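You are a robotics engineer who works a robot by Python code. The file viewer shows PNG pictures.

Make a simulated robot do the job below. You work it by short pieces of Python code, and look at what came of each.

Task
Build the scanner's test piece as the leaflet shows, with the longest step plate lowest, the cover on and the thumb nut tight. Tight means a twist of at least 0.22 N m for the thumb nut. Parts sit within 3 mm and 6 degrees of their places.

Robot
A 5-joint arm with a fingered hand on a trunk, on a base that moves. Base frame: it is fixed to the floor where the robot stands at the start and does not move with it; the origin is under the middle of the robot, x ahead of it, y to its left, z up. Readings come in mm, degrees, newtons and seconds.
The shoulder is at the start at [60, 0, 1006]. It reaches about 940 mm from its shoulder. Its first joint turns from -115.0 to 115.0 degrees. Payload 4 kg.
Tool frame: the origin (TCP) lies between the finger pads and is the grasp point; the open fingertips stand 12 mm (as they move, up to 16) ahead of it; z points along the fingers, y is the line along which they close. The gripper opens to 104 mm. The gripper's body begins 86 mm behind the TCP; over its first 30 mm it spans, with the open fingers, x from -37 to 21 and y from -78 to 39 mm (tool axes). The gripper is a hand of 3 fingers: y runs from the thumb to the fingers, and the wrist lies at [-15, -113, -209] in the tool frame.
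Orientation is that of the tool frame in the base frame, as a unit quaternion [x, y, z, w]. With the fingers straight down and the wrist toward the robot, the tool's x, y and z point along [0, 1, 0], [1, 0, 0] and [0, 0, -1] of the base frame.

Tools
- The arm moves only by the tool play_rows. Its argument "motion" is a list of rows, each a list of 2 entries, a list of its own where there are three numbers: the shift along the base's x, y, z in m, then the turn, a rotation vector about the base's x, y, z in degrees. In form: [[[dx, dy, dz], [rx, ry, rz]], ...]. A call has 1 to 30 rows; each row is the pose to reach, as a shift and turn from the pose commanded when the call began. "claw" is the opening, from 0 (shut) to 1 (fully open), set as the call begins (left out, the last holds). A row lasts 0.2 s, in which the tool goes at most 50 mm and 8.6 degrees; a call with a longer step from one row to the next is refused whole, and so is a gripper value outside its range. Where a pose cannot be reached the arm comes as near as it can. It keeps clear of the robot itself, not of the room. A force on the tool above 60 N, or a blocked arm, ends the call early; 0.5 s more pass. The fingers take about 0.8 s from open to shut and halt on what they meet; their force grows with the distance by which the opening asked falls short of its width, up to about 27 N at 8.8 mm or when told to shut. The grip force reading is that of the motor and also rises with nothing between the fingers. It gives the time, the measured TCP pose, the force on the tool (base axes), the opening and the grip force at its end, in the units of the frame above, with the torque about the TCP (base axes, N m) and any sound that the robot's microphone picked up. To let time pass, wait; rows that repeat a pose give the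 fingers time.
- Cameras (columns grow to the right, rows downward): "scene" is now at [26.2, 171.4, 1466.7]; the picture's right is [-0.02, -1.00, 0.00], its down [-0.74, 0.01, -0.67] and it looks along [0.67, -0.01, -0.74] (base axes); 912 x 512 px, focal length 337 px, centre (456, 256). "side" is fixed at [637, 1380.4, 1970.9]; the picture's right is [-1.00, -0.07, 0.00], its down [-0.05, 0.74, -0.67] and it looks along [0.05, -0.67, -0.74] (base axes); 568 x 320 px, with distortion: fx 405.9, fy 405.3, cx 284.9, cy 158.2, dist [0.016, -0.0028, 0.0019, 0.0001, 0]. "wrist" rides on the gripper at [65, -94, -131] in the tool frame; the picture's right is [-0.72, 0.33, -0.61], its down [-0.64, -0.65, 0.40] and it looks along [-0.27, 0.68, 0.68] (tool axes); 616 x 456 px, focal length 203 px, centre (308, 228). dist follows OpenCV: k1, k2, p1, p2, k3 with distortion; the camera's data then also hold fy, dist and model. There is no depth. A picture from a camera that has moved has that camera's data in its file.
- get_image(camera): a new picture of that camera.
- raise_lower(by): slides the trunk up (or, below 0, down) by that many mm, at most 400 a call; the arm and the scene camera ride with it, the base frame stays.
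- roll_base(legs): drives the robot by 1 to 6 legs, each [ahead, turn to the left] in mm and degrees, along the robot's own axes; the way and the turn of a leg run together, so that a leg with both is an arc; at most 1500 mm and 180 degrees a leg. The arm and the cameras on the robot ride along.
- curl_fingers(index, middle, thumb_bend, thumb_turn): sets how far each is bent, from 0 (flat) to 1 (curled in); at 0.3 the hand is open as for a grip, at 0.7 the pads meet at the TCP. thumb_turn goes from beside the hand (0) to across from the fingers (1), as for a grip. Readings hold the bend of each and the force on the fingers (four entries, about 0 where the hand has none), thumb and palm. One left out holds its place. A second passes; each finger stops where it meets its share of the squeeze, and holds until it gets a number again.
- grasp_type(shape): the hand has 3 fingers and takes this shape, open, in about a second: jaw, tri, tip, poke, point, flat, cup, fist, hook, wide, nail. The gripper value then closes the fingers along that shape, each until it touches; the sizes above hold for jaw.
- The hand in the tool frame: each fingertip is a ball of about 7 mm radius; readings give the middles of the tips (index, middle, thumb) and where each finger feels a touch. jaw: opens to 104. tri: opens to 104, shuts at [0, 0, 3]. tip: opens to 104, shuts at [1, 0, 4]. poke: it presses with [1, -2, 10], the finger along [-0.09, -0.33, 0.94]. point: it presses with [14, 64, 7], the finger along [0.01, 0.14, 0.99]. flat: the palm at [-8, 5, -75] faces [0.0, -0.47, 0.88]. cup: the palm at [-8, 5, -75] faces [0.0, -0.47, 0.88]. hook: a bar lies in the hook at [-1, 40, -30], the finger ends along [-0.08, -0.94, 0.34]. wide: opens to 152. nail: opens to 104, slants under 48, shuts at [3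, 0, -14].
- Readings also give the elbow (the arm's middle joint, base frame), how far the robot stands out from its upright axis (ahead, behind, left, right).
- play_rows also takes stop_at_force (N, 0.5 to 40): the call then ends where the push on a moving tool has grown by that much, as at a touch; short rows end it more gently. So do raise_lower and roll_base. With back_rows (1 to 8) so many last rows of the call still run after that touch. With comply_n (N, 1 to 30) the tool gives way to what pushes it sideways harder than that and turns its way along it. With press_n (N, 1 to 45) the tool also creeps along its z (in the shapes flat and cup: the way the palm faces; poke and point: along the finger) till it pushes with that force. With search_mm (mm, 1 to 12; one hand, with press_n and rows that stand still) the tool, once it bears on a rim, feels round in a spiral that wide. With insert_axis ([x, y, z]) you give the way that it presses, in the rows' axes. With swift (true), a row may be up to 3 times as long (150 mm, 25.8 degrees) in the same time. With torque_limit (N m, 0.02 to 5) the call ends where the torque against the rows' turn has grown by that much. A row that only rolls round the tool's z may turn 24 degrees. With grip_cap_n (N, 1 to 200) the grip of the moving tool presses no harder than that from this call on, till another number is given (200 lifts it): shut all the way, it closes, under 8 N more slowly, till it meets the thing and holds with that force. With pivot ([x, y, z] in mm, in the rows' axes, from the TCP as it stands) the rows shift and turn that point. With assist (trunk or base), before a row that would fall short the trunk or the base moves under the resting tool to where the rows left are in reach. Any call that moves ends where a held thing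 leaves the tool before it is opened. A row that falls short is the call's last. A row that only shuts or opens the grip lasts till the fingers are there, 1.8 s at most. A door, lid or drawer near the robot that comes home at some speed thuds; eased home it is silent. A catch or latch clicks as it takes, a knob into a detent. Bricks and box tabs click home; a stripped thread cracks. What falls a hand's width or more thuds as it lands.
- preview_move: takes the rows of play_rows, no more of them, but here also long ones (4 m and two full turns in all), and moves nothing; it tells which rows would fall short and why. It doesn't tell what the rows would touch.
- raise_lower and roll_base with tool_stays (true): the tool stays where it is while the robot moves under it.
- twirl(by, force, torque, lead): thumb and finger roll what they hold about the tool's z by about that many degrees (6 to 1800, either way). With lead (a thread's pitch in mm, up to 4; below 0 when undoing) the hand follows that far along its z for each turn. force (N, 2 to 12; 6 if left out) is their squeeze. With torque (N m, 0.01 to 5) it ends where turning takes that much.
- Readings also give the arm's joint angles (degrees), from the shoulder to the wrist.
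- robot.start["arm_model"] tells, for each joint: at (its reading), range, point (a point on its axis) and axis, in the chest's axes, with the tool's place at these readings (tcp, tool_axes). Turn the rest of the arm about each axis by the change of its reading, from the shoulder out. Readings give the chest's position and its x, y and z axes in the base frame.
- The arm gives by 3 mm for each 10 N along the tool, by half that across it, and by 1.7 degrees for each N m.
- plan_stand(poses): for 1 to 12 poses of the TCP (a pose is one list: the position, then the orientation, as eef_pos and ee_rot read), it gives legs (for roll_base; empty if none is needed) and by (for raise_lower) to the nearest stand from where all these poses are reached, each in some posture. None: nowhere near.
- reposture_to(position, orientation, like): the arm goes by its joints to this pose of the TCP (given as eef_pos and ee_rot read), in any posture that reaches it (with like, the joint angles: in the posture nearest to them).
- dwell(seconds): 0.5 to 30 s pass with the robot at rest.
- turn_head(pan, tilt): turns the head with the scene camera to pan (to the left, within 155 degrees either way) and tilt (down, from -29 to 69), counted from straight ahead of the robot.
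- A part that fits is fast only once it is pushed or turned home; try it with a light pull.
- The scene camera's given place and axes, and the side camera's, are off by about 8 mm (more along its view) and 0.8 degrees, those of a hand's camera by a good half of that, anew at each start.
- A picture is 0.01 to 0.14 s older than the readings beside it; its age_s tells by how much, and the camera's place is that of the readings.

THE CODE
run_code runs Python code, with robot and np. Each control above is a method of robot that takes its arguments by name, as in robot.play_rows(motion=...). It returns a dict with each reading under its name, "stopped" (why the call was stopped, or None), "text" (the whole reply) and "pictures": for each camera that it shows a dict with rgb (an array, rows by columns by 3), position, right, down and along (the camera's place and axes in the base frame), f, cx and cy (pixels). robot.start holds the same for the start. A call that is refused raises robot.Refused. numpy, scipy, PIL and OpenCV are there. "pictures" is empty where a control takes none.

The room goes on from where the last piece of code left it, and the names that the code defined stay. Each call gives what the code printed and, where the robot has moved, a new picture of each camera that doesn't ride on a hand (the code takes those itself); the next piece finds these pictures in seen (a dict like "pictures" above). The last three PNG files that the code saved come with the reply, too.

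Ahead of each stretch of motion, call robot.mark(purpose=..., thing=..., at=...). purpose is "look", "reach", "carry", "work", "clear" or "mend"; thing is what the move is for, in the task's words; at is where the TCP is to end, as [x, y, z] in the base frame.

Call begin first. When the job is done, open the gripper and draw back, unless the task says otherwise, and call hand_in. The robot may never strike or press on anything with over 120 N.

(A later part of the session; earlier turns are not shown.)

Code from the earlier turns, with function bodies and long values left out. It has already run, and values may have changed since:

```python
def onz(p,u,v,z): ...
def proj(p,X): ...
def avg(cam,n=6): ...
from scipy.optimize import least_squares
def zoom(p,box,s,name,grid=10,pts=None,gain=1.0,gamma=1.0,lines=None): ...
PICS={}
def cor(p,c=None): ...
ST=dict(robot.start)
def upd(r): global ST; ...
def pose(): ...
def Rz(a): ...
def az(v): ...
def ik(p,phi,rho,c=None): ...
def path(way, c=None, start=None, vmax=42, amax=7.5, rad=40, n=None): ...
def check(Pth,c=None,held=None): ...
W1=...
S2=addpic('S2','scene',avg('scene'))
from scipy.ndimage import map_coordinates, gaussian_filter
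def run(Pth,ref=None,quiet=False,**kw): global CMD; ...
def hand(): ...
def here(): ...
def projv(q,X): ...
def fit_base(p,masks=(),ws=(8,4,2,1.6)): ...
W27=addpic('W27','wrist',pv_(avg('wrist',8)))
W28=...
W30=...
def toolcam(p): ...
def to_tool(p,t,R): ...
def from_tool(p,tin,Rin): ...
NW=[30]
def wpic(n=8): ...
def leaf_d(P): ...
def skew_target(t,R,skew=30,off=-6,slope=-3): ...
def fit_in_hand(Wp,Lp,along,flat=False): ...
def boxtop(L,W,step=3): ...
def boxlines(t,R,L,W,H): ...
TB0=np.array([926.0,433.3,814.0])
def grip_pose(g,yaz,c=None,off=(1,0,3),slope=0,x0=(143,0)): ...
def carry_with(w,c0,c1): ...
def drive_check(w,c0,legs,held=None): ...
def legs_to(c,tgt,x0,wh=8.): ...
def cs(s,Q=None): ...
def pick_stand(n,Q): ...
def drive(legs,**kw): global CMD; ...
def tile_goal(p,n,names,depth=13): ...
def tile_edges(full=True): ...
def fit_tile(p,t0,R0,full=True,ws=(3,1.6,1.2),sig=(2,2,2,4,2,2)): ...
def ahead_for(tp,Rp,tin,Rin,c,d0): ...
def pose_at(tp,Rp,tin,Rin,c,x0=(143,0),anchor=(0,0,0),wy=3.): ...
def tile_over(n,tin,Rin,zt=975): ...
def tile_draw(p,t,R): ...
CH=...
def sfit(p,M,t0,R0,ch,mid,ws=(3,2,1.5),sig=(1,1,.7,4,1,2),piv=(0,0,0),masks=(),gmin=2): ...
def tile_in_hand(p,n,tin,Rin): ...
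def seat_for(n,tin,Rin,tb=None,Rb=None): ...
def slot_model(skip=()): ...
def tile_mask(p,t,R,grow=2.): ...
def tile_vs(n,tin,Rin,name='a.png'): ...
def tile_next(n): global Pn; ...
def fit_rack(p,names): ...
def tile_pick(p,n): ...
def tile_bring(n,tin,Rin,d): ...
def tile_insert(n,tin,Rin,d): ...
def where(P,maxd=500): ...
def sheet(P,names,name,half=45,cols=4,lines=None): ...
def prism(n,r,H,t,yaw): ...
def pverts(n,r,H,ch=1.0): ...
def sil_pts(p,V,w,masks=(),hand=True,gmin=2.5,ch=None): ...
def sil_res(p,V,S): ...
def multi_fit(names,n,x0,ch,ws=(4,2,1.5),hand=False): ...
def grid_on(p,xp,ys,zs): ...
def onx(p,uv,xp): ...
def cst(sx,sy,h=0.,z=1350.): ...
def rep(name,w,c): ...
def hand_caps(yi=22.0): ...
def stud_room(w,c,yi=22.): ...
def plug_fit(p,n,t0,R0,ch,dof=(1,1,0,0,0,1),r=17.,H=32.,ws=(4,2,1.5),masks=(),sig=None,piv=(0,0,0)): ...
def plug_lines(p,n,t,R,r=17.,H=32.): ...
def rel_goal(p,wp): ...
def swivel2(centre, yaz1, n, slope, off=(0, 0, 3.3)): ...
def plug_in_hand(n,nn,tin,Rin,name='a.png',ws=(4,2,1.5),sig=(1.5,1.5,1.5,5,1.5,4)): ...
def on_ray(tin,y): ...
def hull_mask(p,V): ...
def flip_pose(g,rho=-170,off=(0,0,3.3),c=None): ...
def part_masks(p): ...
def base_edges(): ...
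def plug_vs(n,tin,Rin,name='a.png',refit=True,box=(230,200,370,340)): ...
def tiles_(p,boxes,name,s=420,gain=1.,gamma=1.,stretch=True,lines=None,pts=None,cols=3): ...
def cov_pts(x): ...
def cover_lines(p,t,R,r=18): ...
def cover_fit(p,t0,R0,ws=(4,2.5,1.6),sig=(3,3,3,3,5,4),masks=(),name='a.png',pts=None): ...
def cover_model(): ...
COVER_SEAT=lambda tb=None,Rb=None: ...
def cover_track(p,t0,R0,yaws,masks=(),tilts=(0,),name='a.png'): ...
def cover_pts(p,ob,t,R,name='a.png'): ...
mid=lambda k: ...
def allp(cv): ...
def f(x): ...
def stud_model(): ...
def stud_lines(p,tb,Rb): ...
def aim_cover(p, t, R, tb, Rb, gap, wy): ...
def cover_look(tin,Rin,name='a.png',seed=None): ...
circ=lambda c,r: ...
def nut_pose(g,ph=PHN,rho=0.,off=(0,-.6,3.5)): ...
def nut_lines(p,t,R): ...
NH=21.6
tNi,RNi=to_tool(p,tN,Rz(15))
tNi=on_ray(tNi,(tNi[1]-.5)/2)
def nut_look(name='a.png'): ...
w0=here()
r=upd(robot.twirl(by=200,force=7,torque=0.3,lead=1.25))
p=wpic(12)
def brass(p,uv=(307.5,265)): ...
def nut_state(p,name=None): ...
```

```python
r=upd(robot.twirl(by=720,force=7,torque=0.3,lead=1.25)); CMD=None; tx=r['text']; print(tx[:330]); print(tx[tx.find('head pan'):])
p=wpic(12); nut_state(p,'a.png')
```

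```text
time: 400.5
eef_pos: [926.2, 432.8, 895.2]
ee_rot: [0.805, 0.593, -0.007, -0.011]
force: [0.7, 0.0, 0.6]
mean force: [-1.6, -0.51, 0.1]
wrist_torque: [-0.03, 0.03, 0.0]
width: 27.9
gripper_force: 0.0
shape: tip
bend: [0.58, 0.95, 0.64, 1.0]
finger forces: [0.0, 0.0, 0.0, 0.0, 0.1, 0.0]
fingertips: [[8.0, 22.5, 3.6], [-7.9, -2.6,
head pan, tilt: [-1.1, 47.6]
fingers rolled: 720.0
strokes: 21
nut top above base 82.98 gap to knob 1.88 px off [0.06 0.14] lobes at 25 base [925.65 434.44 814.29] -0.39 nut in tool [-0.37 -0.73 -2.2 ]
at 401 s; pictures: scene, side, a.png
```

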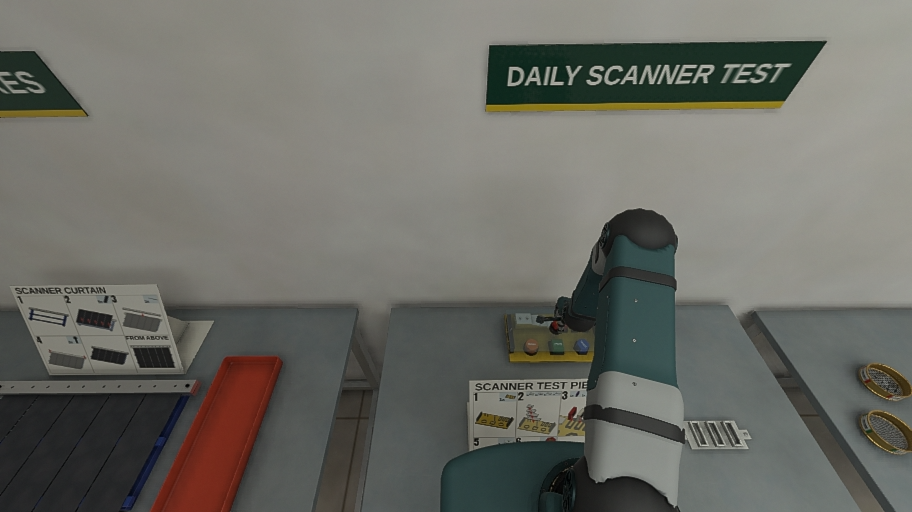

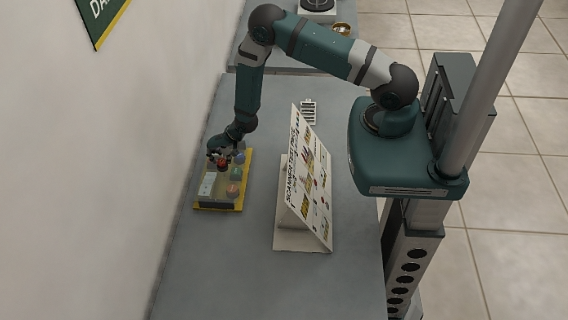

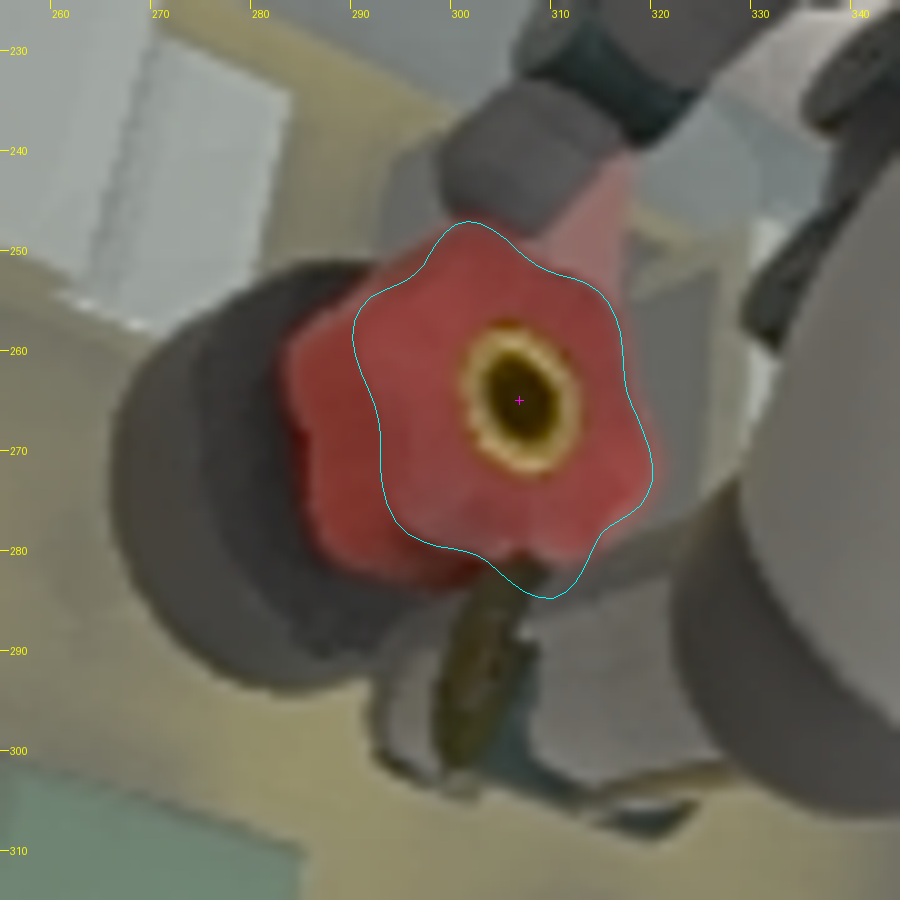

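```python
r=upd(robot.twirl(by=900,force=8,torque=0.3,lead=1.5)); CMD=None; tx=r['text']; print(tx[:420]); print(tx[tx.find('head pan'):])
p=wpic(12); nut_state(p,'a.png')
```

```text
time: 423.6
eef_pos: [927.4, 433.9, 893.6]
ee_rot: [0.805, 0.593, -0.007, -0.011]
force: [-0.4, 0.1, 0.4]
mean force: [-0.92, 0.09, 0.0]
wrist_torque: [0.04, 0.0, 0.05]
width: 26.5
gripper_force: 3.6
shape: tip
bend: [0.6, 0.98, 0.59, 1.0]
finger forces: [3.5, 0.1, 0.0, 0.0, 4.6, 0.1]
fingertips: [[0.4, 19.0, 4.3], [-9.0, -4.1, -54.3], [0.0, -22.7, 2.0]]
touch: [[-1.7, 14.4, 4.0], -, [1.3, -17.5, 3.7]]
joint angles: 
head pan, tilt: [-1.1, 47.6]
fingers rolled: 265.0
strokes: 7
stopped: the wrist has no room to roll
nut top above base 82.4 gap to knob 1.3 px off [-0.13 -0.31] lobes at 0 base [925.29 433.73 813.88] -0.38 nut in tool [-0.85 -0.94 -2.5 ]
at 424 s; pictures: scene, side, a.png
```

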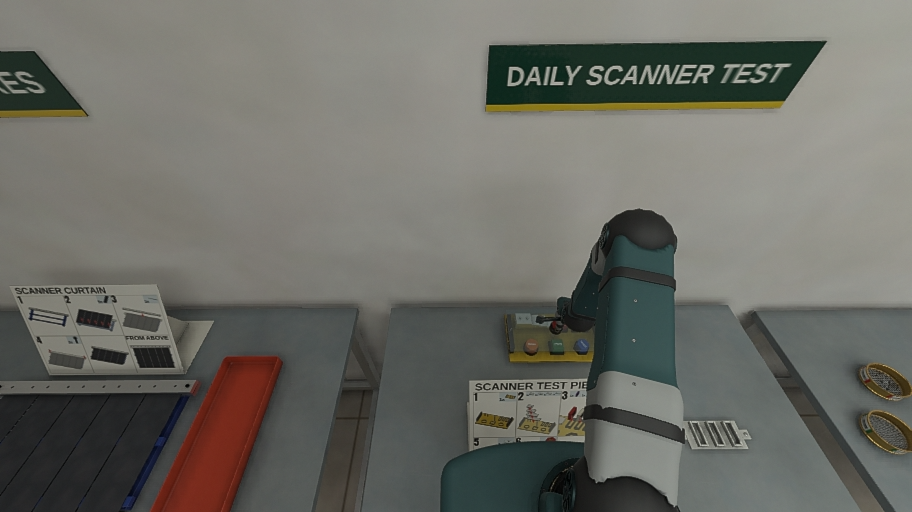

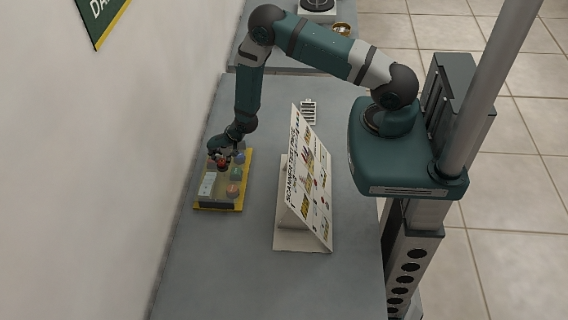

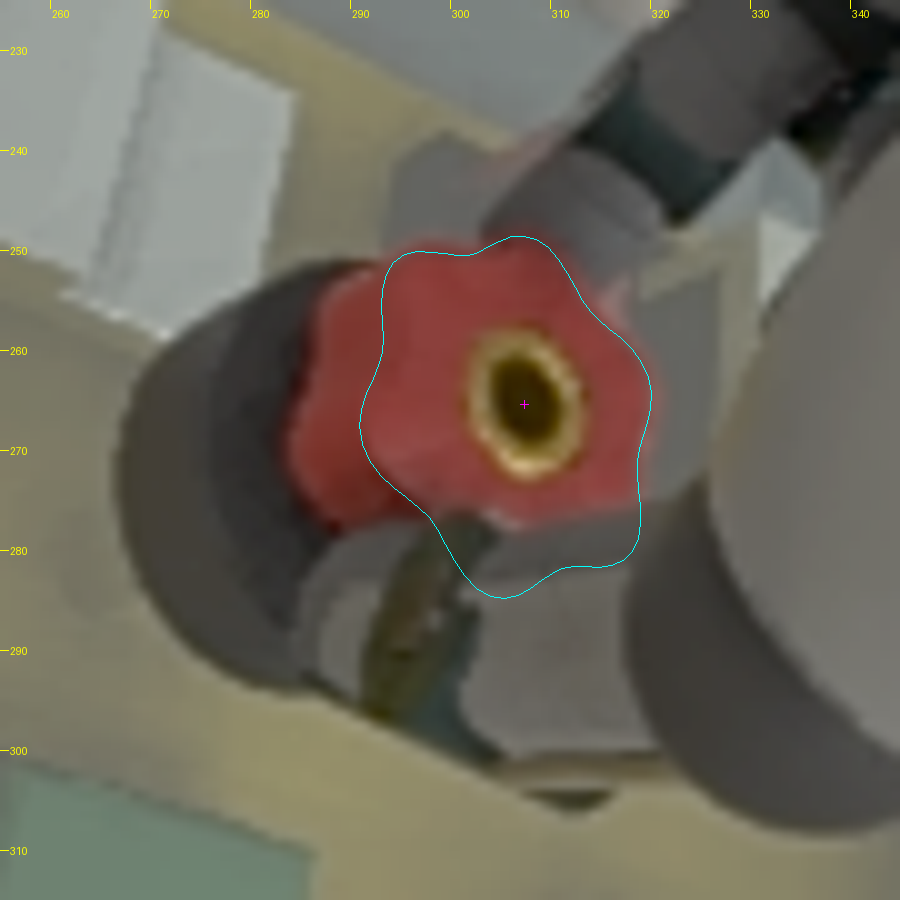

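```python
print({k:v for k,v in ST.items() if k not in ('pictures','text')})
p=wpic(12)
print(nut_state(p,'a.png'))
```

```text
{'stopped': 'the wrist has no room to roll', 'time': 423.6, 'eef_pos': [927.4, 433.9, 893.6], 'ee_rot': [0.805, 0.593, -0.007, -0.011], 'force': [-0.4, 0.1, 0.4], 'wrist_torque': [0.04, 0.0, 0.05], 'width': 26.5, 'gripper_force': 3.6, 'shape': 'tip', 'bend': [0.6, 0.98, 0.59, 1.0], 'finger forces': [3.5, 0.1, 0.0, 0.0, 4.6, 0.1], 'fingertips': [[0.4, 19.0, 4.3], [-9.0, -4.1, -54.3], [0.0, -22.7, 2.0]], 'joint angles': [17.2, 66.3, 0.0, 105.4, 0.0, -27.2, 0.1], 'elbow': [733.0, 478.1, 1452.0], 'trunk travel left (down, up)': [-863.0, 127.0], 'robot x, y, heading': [363.3, 573.3, 0.2], 'stands out': [610.0, 286.0, 326.0, 326.0], 'chest position': [363.9, 571.9, 1349.0], 'chest axes': [[1.0, 0.0026, 0.0], [-0.0026, 1.0, 0.0], [0.0, 0.0, 1.0]], 'head pan, tilt': [-1.1, 47.6], 'arm_model': {'at': [33.5, -17.68, 0.0, 131.97, 0.0, 28.71, 0.72], 'range': [[-112.0, 112.0], [-18.0, 155.0], [0.0, 0.0], [2.0, 147.0], [0.0, 0.0], [-115.0, 115.0], [-172.0, 172.0]], 'point': [[60.0, -0.1, -99.9], [60.0, -0.1, 0.1], [34.2, 17.0, 97.1], [3.8, 37.1, 334.8], [102.8, -28.4, 322.1], [286.1, -149.7, 222.9], [321.3, -173.0, 167.0]], 'axis': [[0.0, 0.0001, -1.0], [0.5519, 0.8339, 0.0], [0.0, 0.0, 0.0], [0.5519, 0.8339, 0.0], [0.0, 0.0, 0.0], [0.5519, 0.8339, 0.0], [0.5019, -0.3321, -0.7986]], 'slides': [False, False, False, False, False, False, False], 'tcp': [389.5, -199.5, 13.8], 'tool_axes': [[0.5602, 0.8283, 0.0076], [0.8283, -0.5603, -0.0001], [0.0042, 0.0063, -1.0]]}, "joints allow a turn about the tool's z of": [0.0, 0.0], 'touch': [[-1.7, 14.4, 4.0], None, [1.3, -17.5, 3.7]], 'stopped in row 6': "the force on the tool changed by as much as was asked; the commanded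 pose now lies on the row's line, as far along as the tool got", 'stopped in row 5': "the force on the tool changed by as much as was asked; the commanded pose now lies on the row's line, as far along as the tool got", 'mean force': [-0.92, 0.09, 0.0], 'stopped in row 8': "the force on the tool changed by as much as was asked; the commanded pose now lies on the row's line, as far along as the tool got", 'stopped in row 9': "the force on the tool changed by as much as was asked; the commanded pose now lies on the row's line, as far along as the tool got", 'stopped in row 4': "the force on the tool changed by as much as was asked; the commanded pose now lies on the row's line, as far along as the tool got", 'out of reach, approached as far as the arm can': "row 6 (row 6: the arm can't take that pose from this posture; short by 0.0 mm and 0.0 degrees)", 'the tool went since the first touch': [-1.6, 0.9, -20.1], 'stopped in row 1': 'the held thing left the tool; the commanded pose is now the measured one', 'cut short': 'leg 3', 'stopped in row 11': "the force on the tool changed by as much as was asked; the commanded pose now lies on the row's line, as far along as the tool got", 'fingers rolled': 265.0, 'strokes': 7}
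nut top above base 82.43 gap to knob 1.33 px off [-0.14 -0.33] lobes at 0 base [925.29 433.73 813.88] -0.38 nut in tool [-0.87 -0.94 -2.53]
None
at 424 s; pictures: a.png
```

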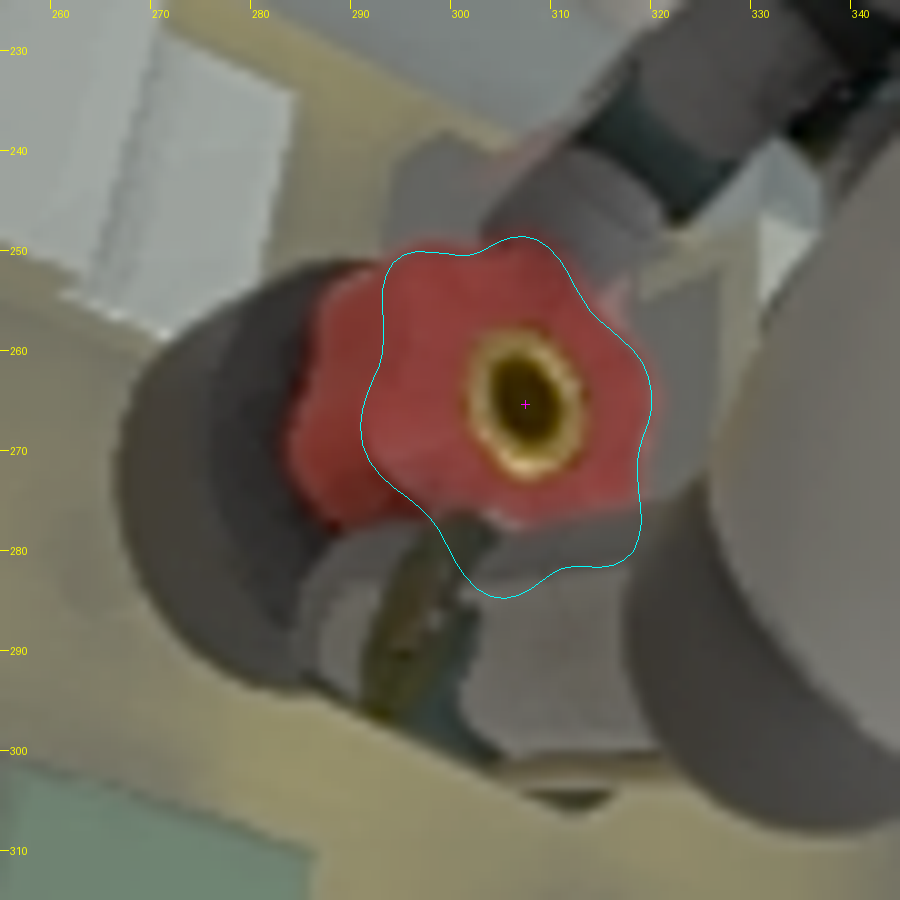

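```python
CMD=None
w0=here(); P0,R0=pose(); print(w0, R0, az(R0[:,1]), np.degrees(np.arcsin(R0[2,1])))
nc=from_tool(p,np.array([-.87,-.94,-2.53]),np.eye(3))[0]; print('nut centre',nc, P0+R0@np.array([-.87,-.94,-2.53]), P0+R0@np.array([-.2,-1.55,3.85]))
sl=np.degrees(np.arcsin(R0[2,1]))
cen=P0+R0@np.array([-.5,-1.3,3.8])
Pth=swivel2(cen,az(R0[:,1])-24,12,0.0,off=(-.5,-1.3,3.8)); print(Pth); check(Pth)
for w in Pth[::3]:
    R=ik(w[:3],*w[3:])[1]; print(az(R[:,1]),np.degrees(np.arcsin(R[2,1])),np.degrees(np.arccos(-R[2,2])),R[:,2])
```

```text
[927.4  433.9  893.6  144.49   0.25] [[ 0.3   0.95 -0.02]
 [ 0.96 -0.3   0.01]
 [ 0.   -0.03 -1.  ]] -17.244540401820927 -1.4907785527616446
nut centre [925.05 433.53 896.31] [926.31 433.32 896.15] [925.77 434.2  889.79]
[[927.29 433.86 893.64 142.99   1.49]
 [927.27 433.75 893.65 142.95   3.31]
 [927.23 433.62 893.66 142.87   5.6 ]
 [927.17 433.47 893.66 142.71   8.23]
 [927.1  433.31 893.67 142.48  11.12]
 [927.02 433.15 893.67 142.15  14.13]
 [926.92 432.99 893.66 141.74  17.17]
 [926.81 432.84 893.65 141.25  20.12]
 [926.7  432.71 893.64 140.73  22.85]
 [926.59 432.6  893.63 140.2   25.25]
 [926.5  432.51 893.61 139.73  27.19]
 [926.43 432.46 893.6  139.38  28.52]]
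rows 12 all reachable True least room (67, 'wristball') at [926.43 432.46 893.6  139.38  28.52] end q [ 18.98  68.29 108.62 -37.53  28.52]
-18.300329335140717 -1.9362686573064698e-09 0.8976495100621097 [ 0.    0.01 -1.  ]
-24.157362330877604 -3.9595773863150494e-07 4.976579281680264 [ 0.04  0.08 -1.  ]
-31.816560965314622 -2.5596479182906373e-06 10.533283044978369 [ 0.1   0.16 -0.98]
-38.57467444665994 -2.3905620497919795e-06 15.846197037644025 [ 0.17  0.21 -0.96]
at 424 s; pictures: none, as the robot has not moved
```

```python
robot.mark(purpose="work",thing="thumb nut",at=[926.8,432.8,893.6])
r=run([w0]*3,claw=0,grip_cap_n=27); hand(); print(ST['wrist_torque'],ST['mean force'])
T0=np.array(ST['wrist_torque'])
Pth=swivel2(cen,az(R0[:,1])-16,10,0.0,off=(-.5,-1.3,3.8))
if ST['gripper_force']>12 and not r['stopped']:
    r=run(Pth,torque_limit=0.3); hand(); print(r['text'])
p=wpic(12); nut_state(p,'a.png')
```

```text
t 424.7 p [927.5 434.2 893.3] yaz -17.1 slopes x 0.1 y -1.5 q [ 17.2  66.4 105.4 -27.2   0.1] F [-2.4, -2.2, 0.6] w 25.1 g 26.7 stop None 
  off command [ 0.1  0.3 -0.3] [-0.04  0.01  0.13]
  shape tip bend [0.62, 1.0, 0.59, 1.0] ff [18.6, 0.0, 0.0, 0.0, 20.5, 0.1] tips [[1.0, 17.4, 4.7], [-9.5, -3.5, -57.4], [-0.9, -20.9, 2.6]] ['touch: [[0.4, 14.0, 4.5], -, [-0.3, -17.5, 3.1]]']
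[-0.03, 0.0, -0.06] [-1.09, 0.46, -0.24]
t 428.5 p [926.9 434.4 893.5] yaz -32.9 slopes x 11.4 y -0.1 q [ 18.3  67.4 107.4 -33.2  18.5] F [-0.9, -0.8, -0.4] w 21.9 g 27.0 stop None 
  off command [ 0.04  1.5  -0.16] [-0.14  0.18  0.28]
  shape tip bend [0.61, 1.0, 0.59, 1.0] ff [29.0, 0.1, 0.0, 0.1, 30.1, 0.1] tips [[0.6, 17.2, 4.2], [-9.2, -3.1, -59.0], [-2.3, -21.1, 1.7]] ['touch: [[0.1, 14.7, 4.0], -, [-2.0, -16.3, 3.4]]']
time: 428.5
eef_pos: [926.9, 434.4, 893.5]
ee_rot: [0.874, 0.475, 0.087, -0.048]
force: [-0.9, -0.8, -0.4]
wrist_torque: [-0.04, 0.11, 0.27]
width: 21.9
gripper_force: 27.0
shape: tip
bend: [0.61, 1.0, 0.59, 1.0]
finger forces: [29.0, 0.1, 0.0, 0.1, 30.1, 0.1]
fingertips: [[0.6, 17.2, 4.2], [-9.2, -3.1, -59.0], [-2.3, -21.1, 1.7]]
touch: [[0.1, 14.7, 4.0], -, [-2.0, -16.3, 3.4]]
joint angles: [18.3, 67.4, 0.0, 107.4, 0.0, -33.2, 18.5]
elbow: [735.0, 469.3, 1446.9]
joints allow a turn about the tool's z of: [0.0, 0.0]
trunk travel left (down, up): [-863.0, 127.0]
robot x, y, heading: [363.3, 573.3, 0.2]
stands out: [602.0, 286.0, 326.0, 326.0]
chest position: [363.9, 571.7, 1349.1]
chest axes: [[1.0, 0.0025, 0.0], [-0.0025, 1.0, 0.0001], [0.0, -0.0001, 1.0]]
head pan, tilt: [-1.1, 47.6]
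nut top above base 82.12 gap to knob 1.02 px off [-0.23 -0.28] lobes at 46 base [925.34 433.95 814.19] -0.39 nut in tool [-1.07  0.19 -2.65]
at 429 s; pictures: scene, side, a.png
```

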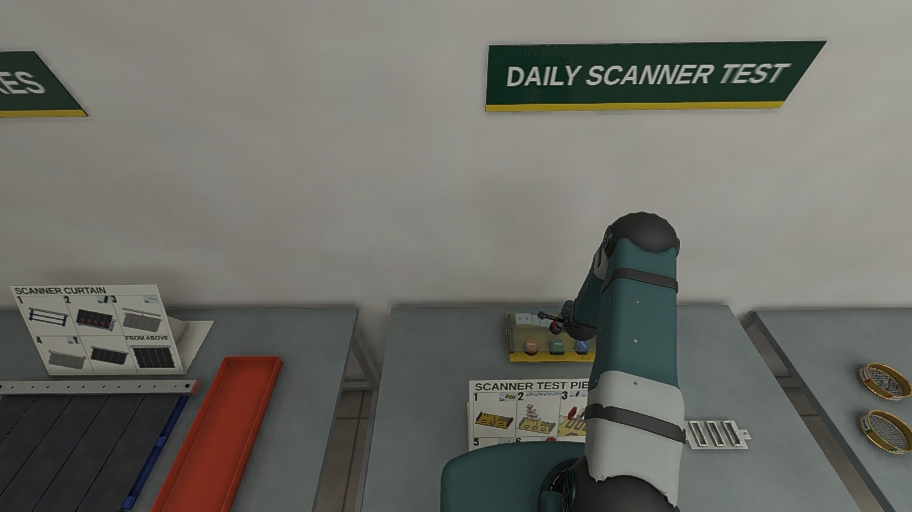

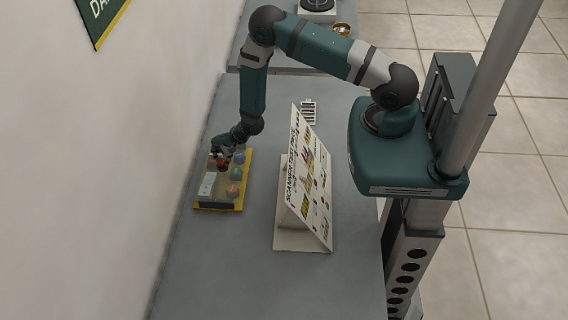

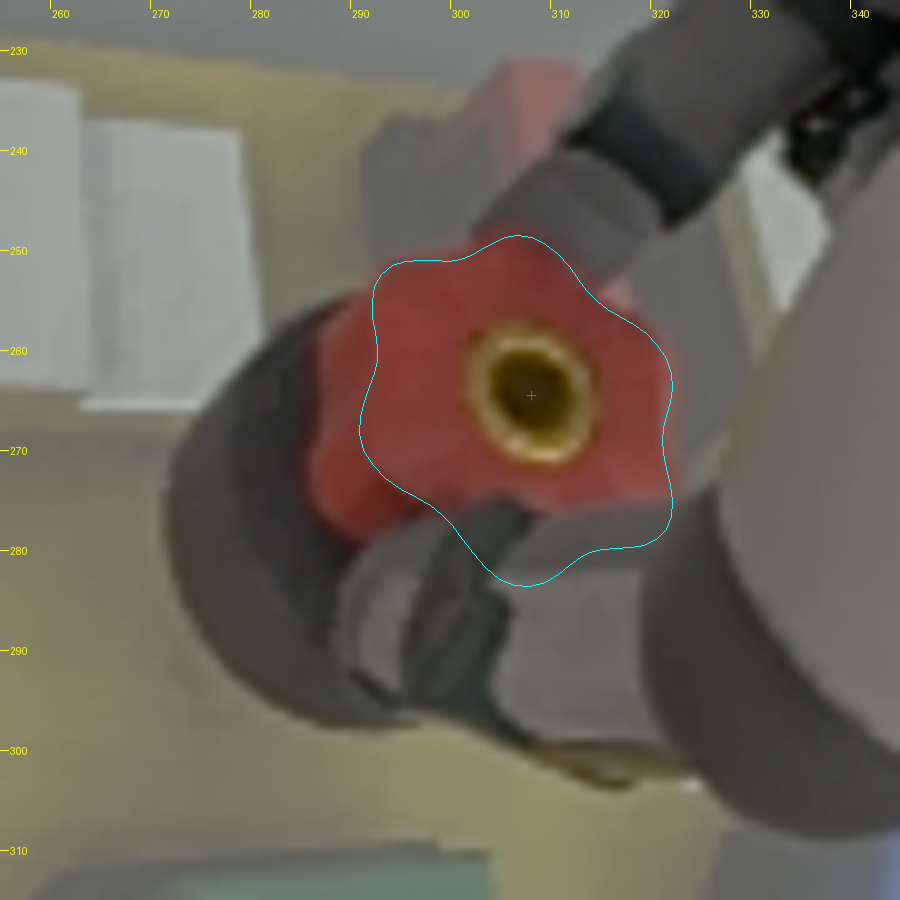

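```python
robot.mark(purpose="work",thing="thumb nut",at=[926.6,432.6,893.6])
w1=here(); R1=ik(w1[:3],*w1[3:])[1]
Pth=swivel2(cen,az(R1[:,1])-4,4,0.0,off=(-.5,-1.3,3.8))
r=run(Pth,torque_limit=0.14); hand(); print(ST['wrist_torque'],r['stopped'],[l for l in r['text'].split('\n') if 'sound' in l or 'heard' in l])
r=upd(robot.dwell(seconds=0.5)); print(r['text'][:330])
p=wpic(12); nut_state(p,'a.png')
```

```text
t 429.7 p [927.  434.6 893.4] yaz -36.7 slopes x 14.4 y -0.1 q [ 18.6  67.7 108.  -35.   23.1] F [-2.4, -3.2, -0.4] w 21.9 g 27.0 stop None 
  off command [ 0.34  1.93 -0.24] [-0.21  0.26  0.58]
  shape tip bend [0.61, 1.0, 0.59, 1.0] ff [27.9, 0.1, 0.1, 0.0, 29.4, 0.0] tips [[0.6, 17.2, 4.2], [-9.2, -3.1, -59.0], [-2.3, -20.6, 2.6]] ['touch: [[-0.1, 15.5, 3.8], -, [-0.7, -17.5, 3.1]]']
[-0.06, 0.09, 0.38] None []
time: 430.2
eef_pos: [927.1, 434.6, 893.3]
ee_rot: [0.887, 0.444, 0.112, -0.057]
force: [-2.6, -2.5, 0.0]
mean force: [-2.96, -3.34, -0.2]
wrist_torque: [-0.06, 0.09, 0.36]
width: 21.9
gripper_force: 26.6
shape: tip
bend: [0.61, 1.0, 0.59, 1.0]
finger forces: [27.8, 0.0, 0.0, 0.1, 29.8, 0.0]
fingertips: [[0.6, 17.2, 4.2], [-9.2,
nut top above base 82.59 gap to knob 1.49 px off [-0.12 -0.12] lobes at 40 base [925.99 432.65 813.21] -0.43 nut in tool [-0.17  0.07 -2.8 ]
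at 430 s; pictures: scene, side, a.png
```

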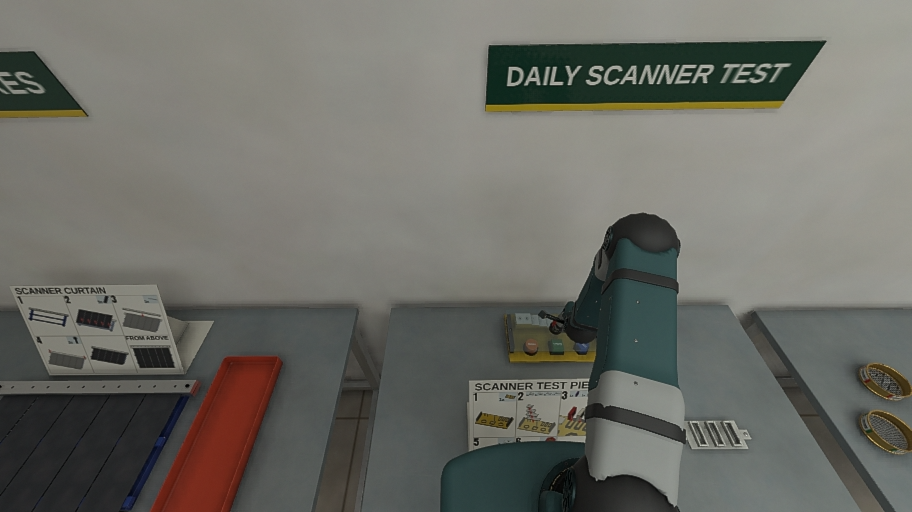

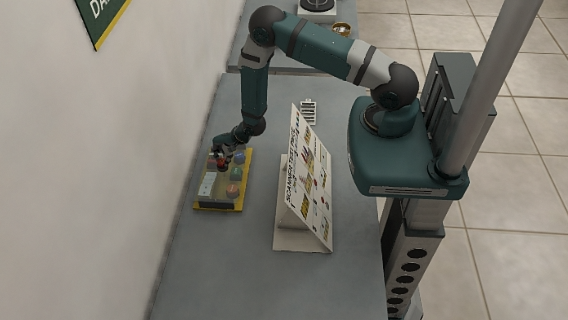

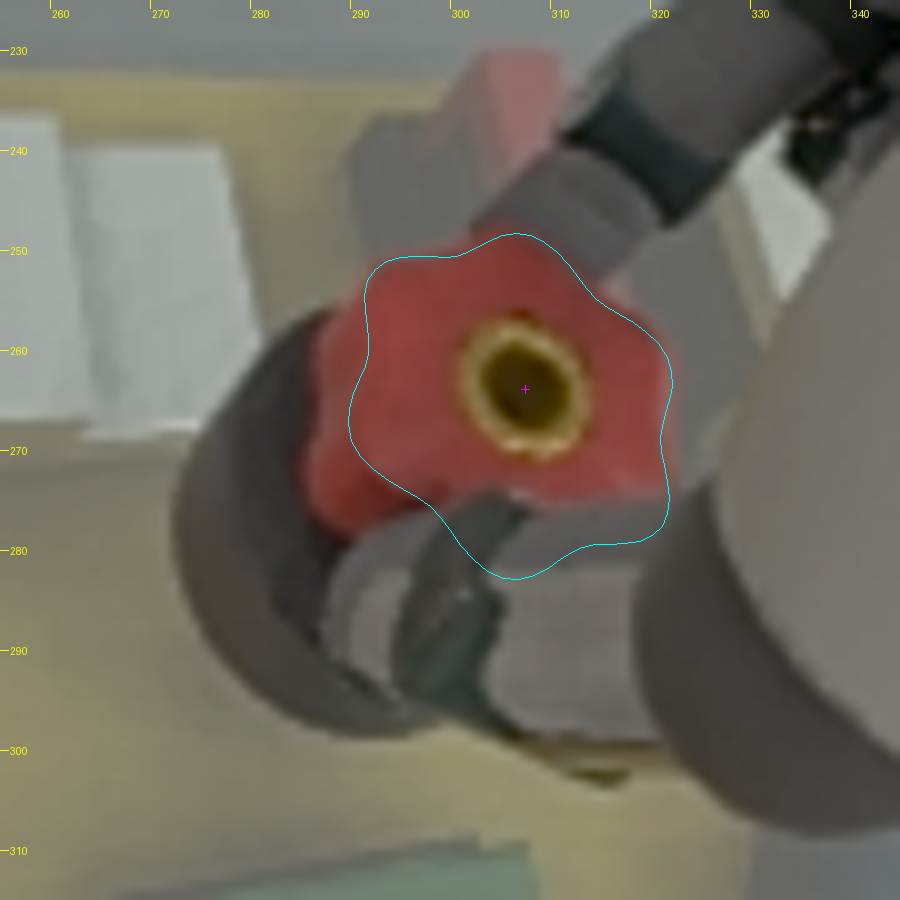

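```python
w2=here()
way=[(w2[0],w2[1],945,w2[3],w2[4]),(915,425,1060,143,0)]
Pth=path(way,start=w2,rad=30,vmax=36); ok,room=check(Pth); print(Pth)
if ok and room>25:
    robot.mark(purpose="clear",thing="thumb nut",at=[915,425,1060])
    r=run([w2]*2,claw=0.62); hand(); print(ST['wrist_torque'])
    if ST['width']>45 and not r['stopped']:
        r=run(Pth,claw=1.0); hand()
p=wpic(12)
from PIL import Image
Image.fromarray(np.clip(p['rgb'],0,255).astype(np.uint8)).resize((1232,912),Image.LANCZOS).save('a.png')
```

```text
rows 7 all reachable True least room (78, 'wristball') at [926.66 432.67 907.07 140.56  23.65] end q [ 18.54  39.1  121.   -17.11   0.  ]
[[ 926.66  432.67  907.07  140.56   23.65]
 [ 926.5   432.57  932.44  140.59   23.32]
 [ 924.87  431.5   962.21  140.93   20.02]
 [ 921.91  429.55  991.85  141.55   14.01]
 [ 918.91  427.57 1021.48  142.18    7.92]
 [ 916.35  425.89 1046.67  142.72    2.74]
 [ 915.    425.   1060.    143.      0.  ]]
t 432.0 p [927.1 434.7 893.2] yaz -36.8 slopes x 14.4 y -0.1 q [ 18.6  67.7 108.  -35.   23.1] F [0.3, 0.3, -0.5] w 67.1 g 0.1 stop None 
  off command [ 0.44  2.03 -0.44] [-0.2   0.27  0.54]
  shape tip bend [0.45, 0.93, 0.44, 1.0] ff [0.0, 0.0, 0.1, 0.0, 0.0, 0.1] tips [[0.5, 38.6, 4.3], [-9.3, -3.7, -47.2], [0.3, -41.0, 2.7]] []
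[0.02, 0.02, -0.01]
t 433.8 p [ 915.6  424.5 1061.2] yaz -18.4 slopes x -0.2 y 0.0 q [ 18.6  38.9 121.2 -17.2  -0.2] F [0.4, 0.6, 0.6] w 98.4 g 0.0 stop None 
  off command [ 0.6 -0.5  1.2] [-0.16  0.03  0.16]
  shape tip bend [0.31, 0.93, 0.3, 0.97] ff [0.0, 0.0, 0.0, 0.0, 0.0, 0.0] tips [[0.3, 58.2, 1.6], [-8.3, -4.7, -47.8], [-0.7, -60.7, 2.7]] []
at 434 s; pictures: scene, side, a.png
```

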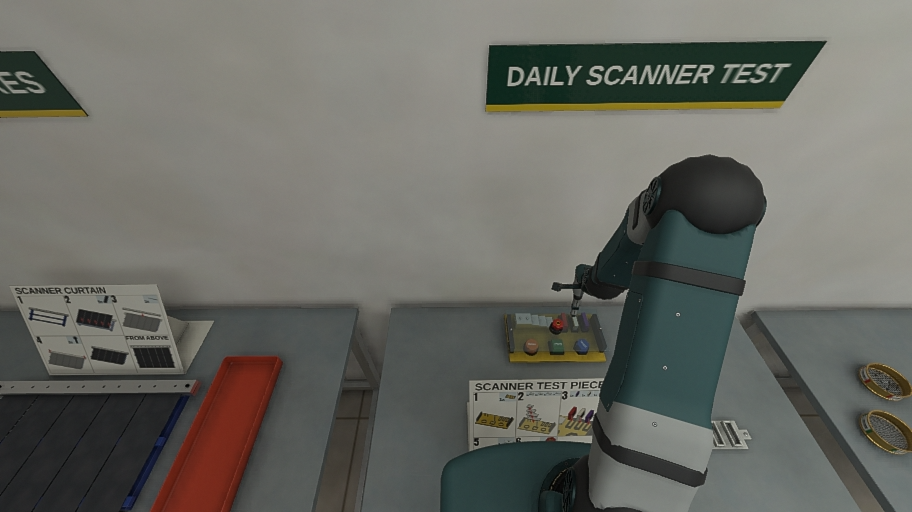

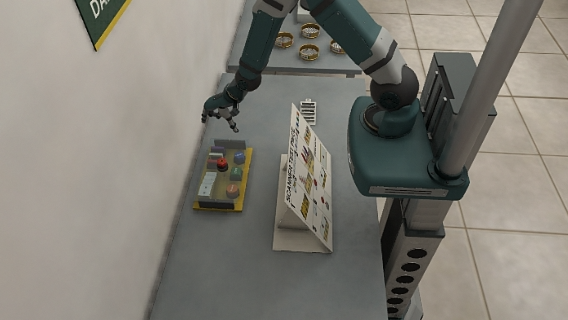

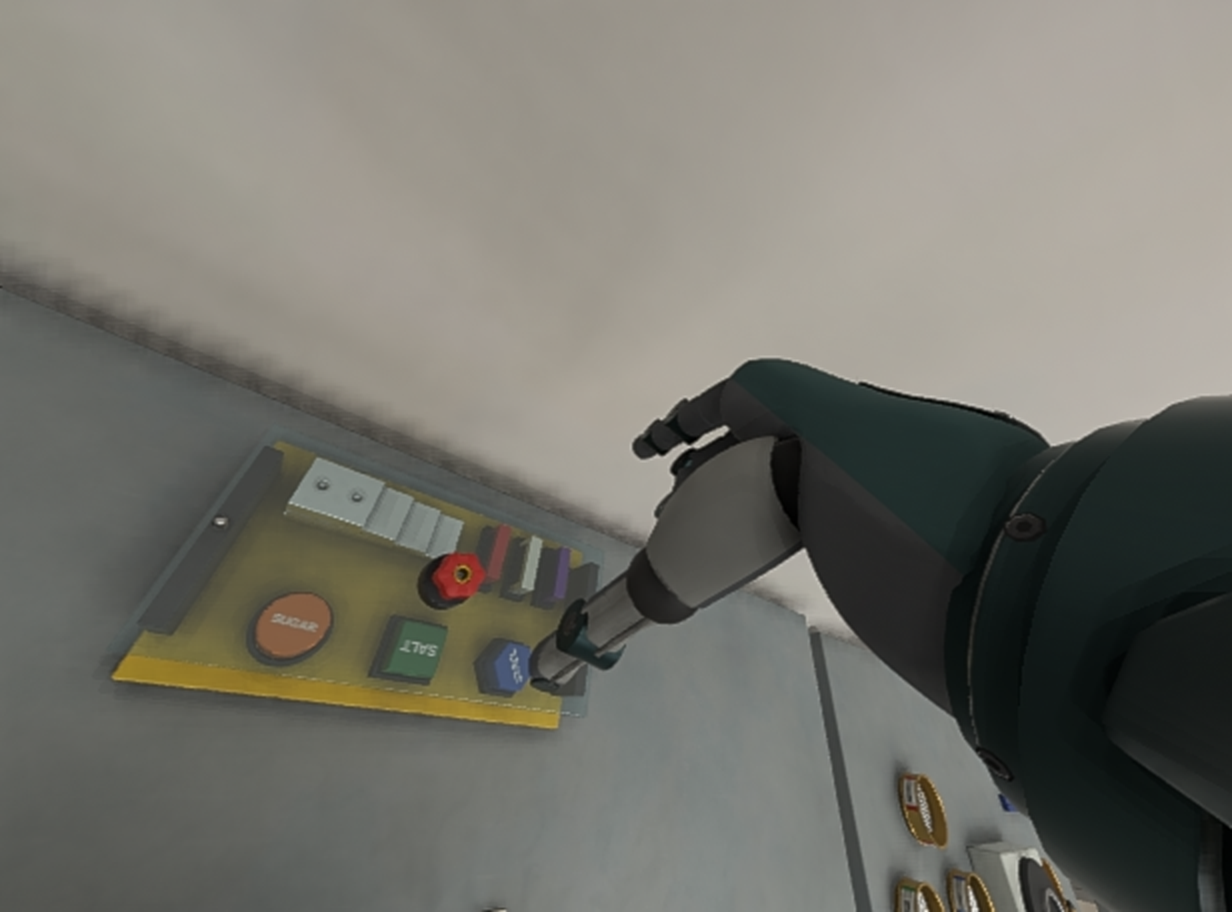

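```python
import os
print(os.getcwd(), [f for f in os.listdir('.') if f.endswith('.png')])
def ispic(v): return isinstance(v,dict) and 'rgb' in v
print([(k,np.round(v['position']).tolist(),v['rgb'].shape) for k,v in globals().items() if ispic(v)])
p=wpic(16)
zoom(p,(45,205,315,375),5,'a.png',gamma=.8)
tb,Rb,eb,_=fit_base(p,part_masks(p)); print(tb,az(Rb[:,0]))
s=avg('scene',10)
zoom(s,(460,300,630,460),7,'b.png',gamma=.8)
```

```text
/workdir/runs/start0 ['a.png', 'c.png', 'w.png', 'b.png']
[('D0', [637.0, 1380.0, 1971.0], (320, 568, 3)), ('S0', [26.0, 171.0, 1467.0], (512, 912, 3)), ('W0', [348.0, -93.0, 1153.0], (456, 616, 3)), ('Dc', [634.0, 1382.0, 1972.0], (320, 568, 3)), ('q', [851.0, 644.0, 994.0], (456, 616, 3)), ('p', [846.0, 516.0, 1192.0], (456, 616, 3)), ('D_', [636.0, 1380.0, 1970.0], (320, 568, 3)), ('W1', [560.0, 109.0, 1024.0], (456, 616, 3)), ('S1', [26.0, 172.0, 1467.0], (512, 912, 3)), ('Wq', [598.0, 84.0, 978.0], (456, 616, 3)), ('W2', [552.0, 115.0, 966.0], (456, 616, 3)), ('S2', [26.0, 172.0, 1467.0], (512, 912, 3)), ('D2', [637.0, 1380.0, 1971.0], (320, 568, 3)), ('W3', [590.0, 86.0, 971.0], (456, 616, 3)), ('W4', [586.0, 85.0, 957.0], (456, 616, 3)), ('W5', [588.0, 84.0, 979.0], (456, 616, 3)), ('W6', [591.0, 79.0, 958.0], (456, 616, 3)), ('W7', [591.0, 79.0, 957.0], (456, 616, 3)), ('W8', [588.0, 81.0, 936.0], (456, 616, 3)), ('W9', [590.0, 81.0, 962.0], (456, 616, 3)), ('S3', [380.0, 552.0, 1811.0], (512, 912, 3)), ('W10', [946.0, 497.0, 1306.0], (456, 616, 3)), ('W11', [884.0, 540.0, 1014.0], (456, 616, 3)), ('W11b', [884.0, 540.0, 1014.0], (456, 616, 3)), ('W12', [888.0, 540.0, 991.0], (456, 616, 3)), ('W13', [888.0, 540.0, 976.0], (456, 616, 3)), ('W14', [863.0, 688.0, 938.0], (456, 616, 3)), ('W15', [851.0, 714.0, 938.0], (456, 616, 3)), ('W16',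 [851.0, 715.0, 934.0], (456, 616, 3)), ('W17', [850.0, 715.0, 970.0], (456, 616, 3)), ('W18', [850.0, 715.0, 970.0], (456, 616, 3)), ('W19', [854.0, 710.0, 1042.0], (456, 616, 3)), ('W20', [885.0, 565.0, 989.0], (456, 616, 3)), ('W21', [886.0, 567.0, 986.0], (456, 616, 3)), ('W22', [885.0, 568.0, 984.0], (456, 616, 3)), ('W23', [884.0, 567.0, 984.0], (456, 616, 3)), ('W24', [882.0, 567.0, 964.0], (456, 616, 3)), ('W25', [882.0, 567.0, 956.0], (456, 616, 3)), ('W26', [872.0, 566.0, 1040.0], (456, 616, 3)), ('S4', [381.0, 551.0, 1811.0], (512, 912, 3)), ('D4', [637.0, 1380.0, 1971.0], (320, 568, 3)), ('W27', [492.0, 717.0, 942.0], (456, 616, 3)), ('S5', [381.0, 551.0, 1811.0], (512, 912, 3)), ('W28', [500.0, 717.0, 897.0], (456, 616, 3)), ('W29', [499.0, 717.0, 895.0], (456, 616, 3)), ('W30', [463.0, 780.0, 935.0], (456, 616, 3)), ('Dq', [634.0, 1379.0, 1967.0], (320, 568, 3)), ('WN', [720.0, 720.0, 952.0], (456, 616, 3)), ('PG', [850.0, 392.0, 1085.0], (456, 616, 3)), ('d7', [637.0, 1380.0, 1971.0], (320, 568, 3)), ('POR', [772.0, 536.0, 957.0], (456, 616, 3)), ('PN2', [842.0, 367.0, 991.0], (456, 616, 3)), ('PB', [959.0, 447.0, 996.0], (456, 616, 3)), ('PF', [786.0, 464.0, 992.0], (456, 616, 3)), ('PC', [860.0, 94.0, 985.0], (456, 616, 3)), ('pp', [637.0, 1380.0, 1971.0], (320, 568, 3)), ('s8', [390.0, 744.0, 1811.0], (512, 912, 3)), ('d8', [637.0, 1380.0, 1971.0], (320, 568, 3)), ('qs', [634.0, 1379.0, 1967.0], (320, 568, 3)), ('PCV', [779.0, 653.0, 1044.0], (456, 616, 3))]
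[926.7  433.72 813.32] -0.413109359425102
at 434 s; pictures: a.png, b.png
```

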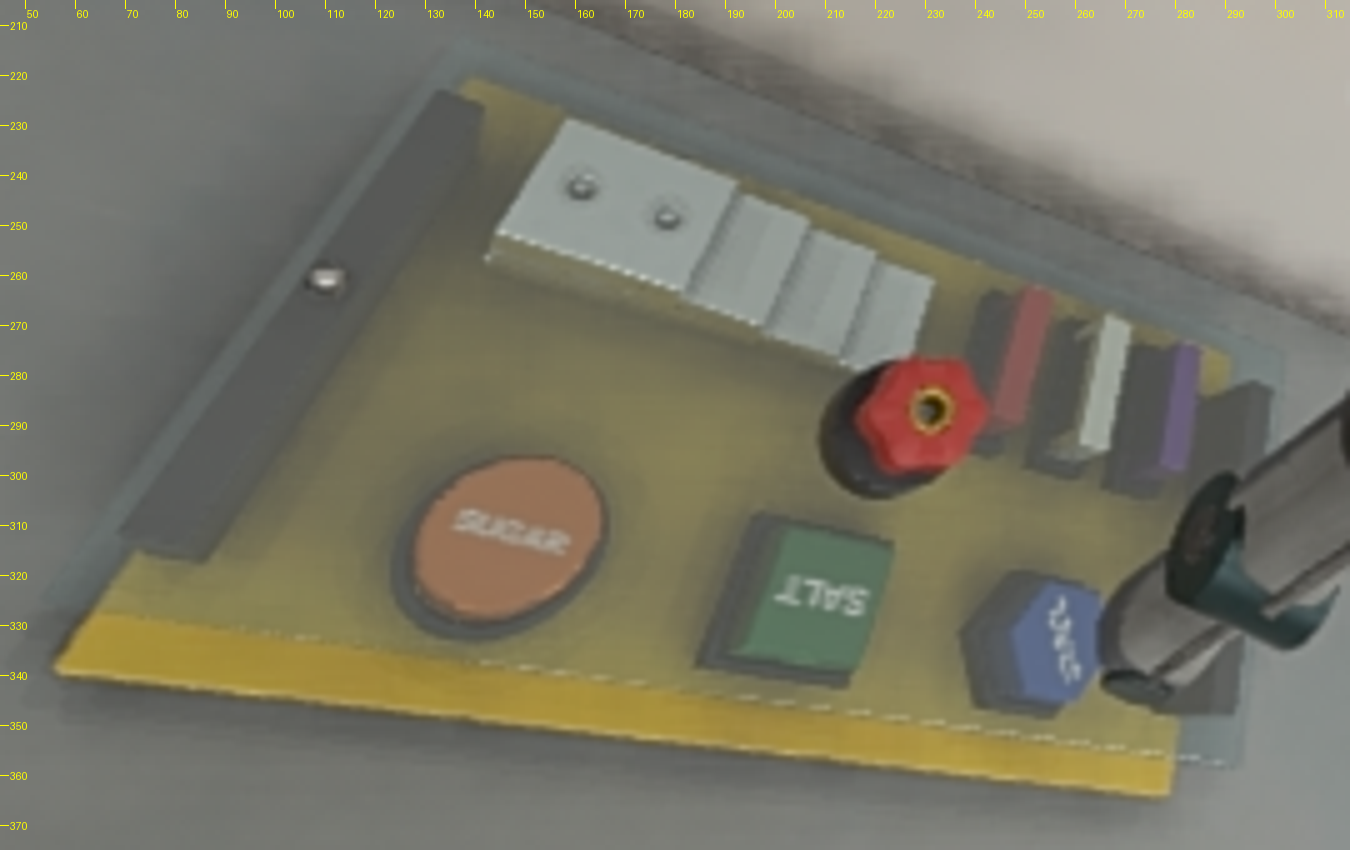

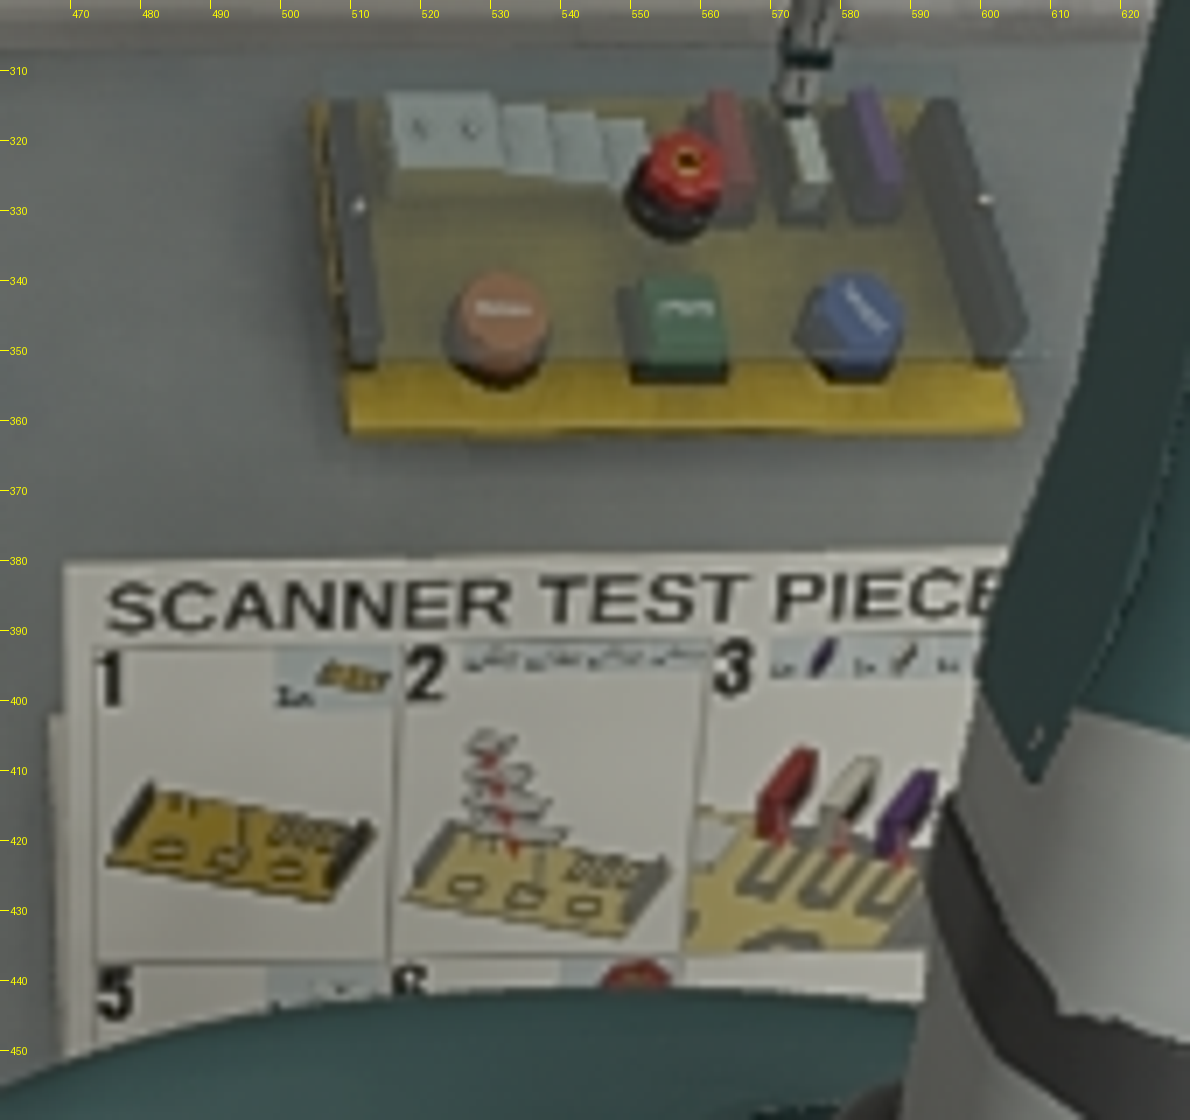

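```python
Image.fromarray(np.clip(S2['rgb'],0,255).astype(np.uint8)).save('a.png')
ims=[Image.fromarray(np.clip(x['rgb'],0,255).astype(np.uint8)) for x in (W27,W30,W28,W1)]
M=Image.new('RGB',(1232,912))
for i,im in enumerate(ims): M.paste(im,((i%2)*616,(i//2)*456))
M.save('b.png')
```

```text
at 434 s; pictures: a.png, b.png
```

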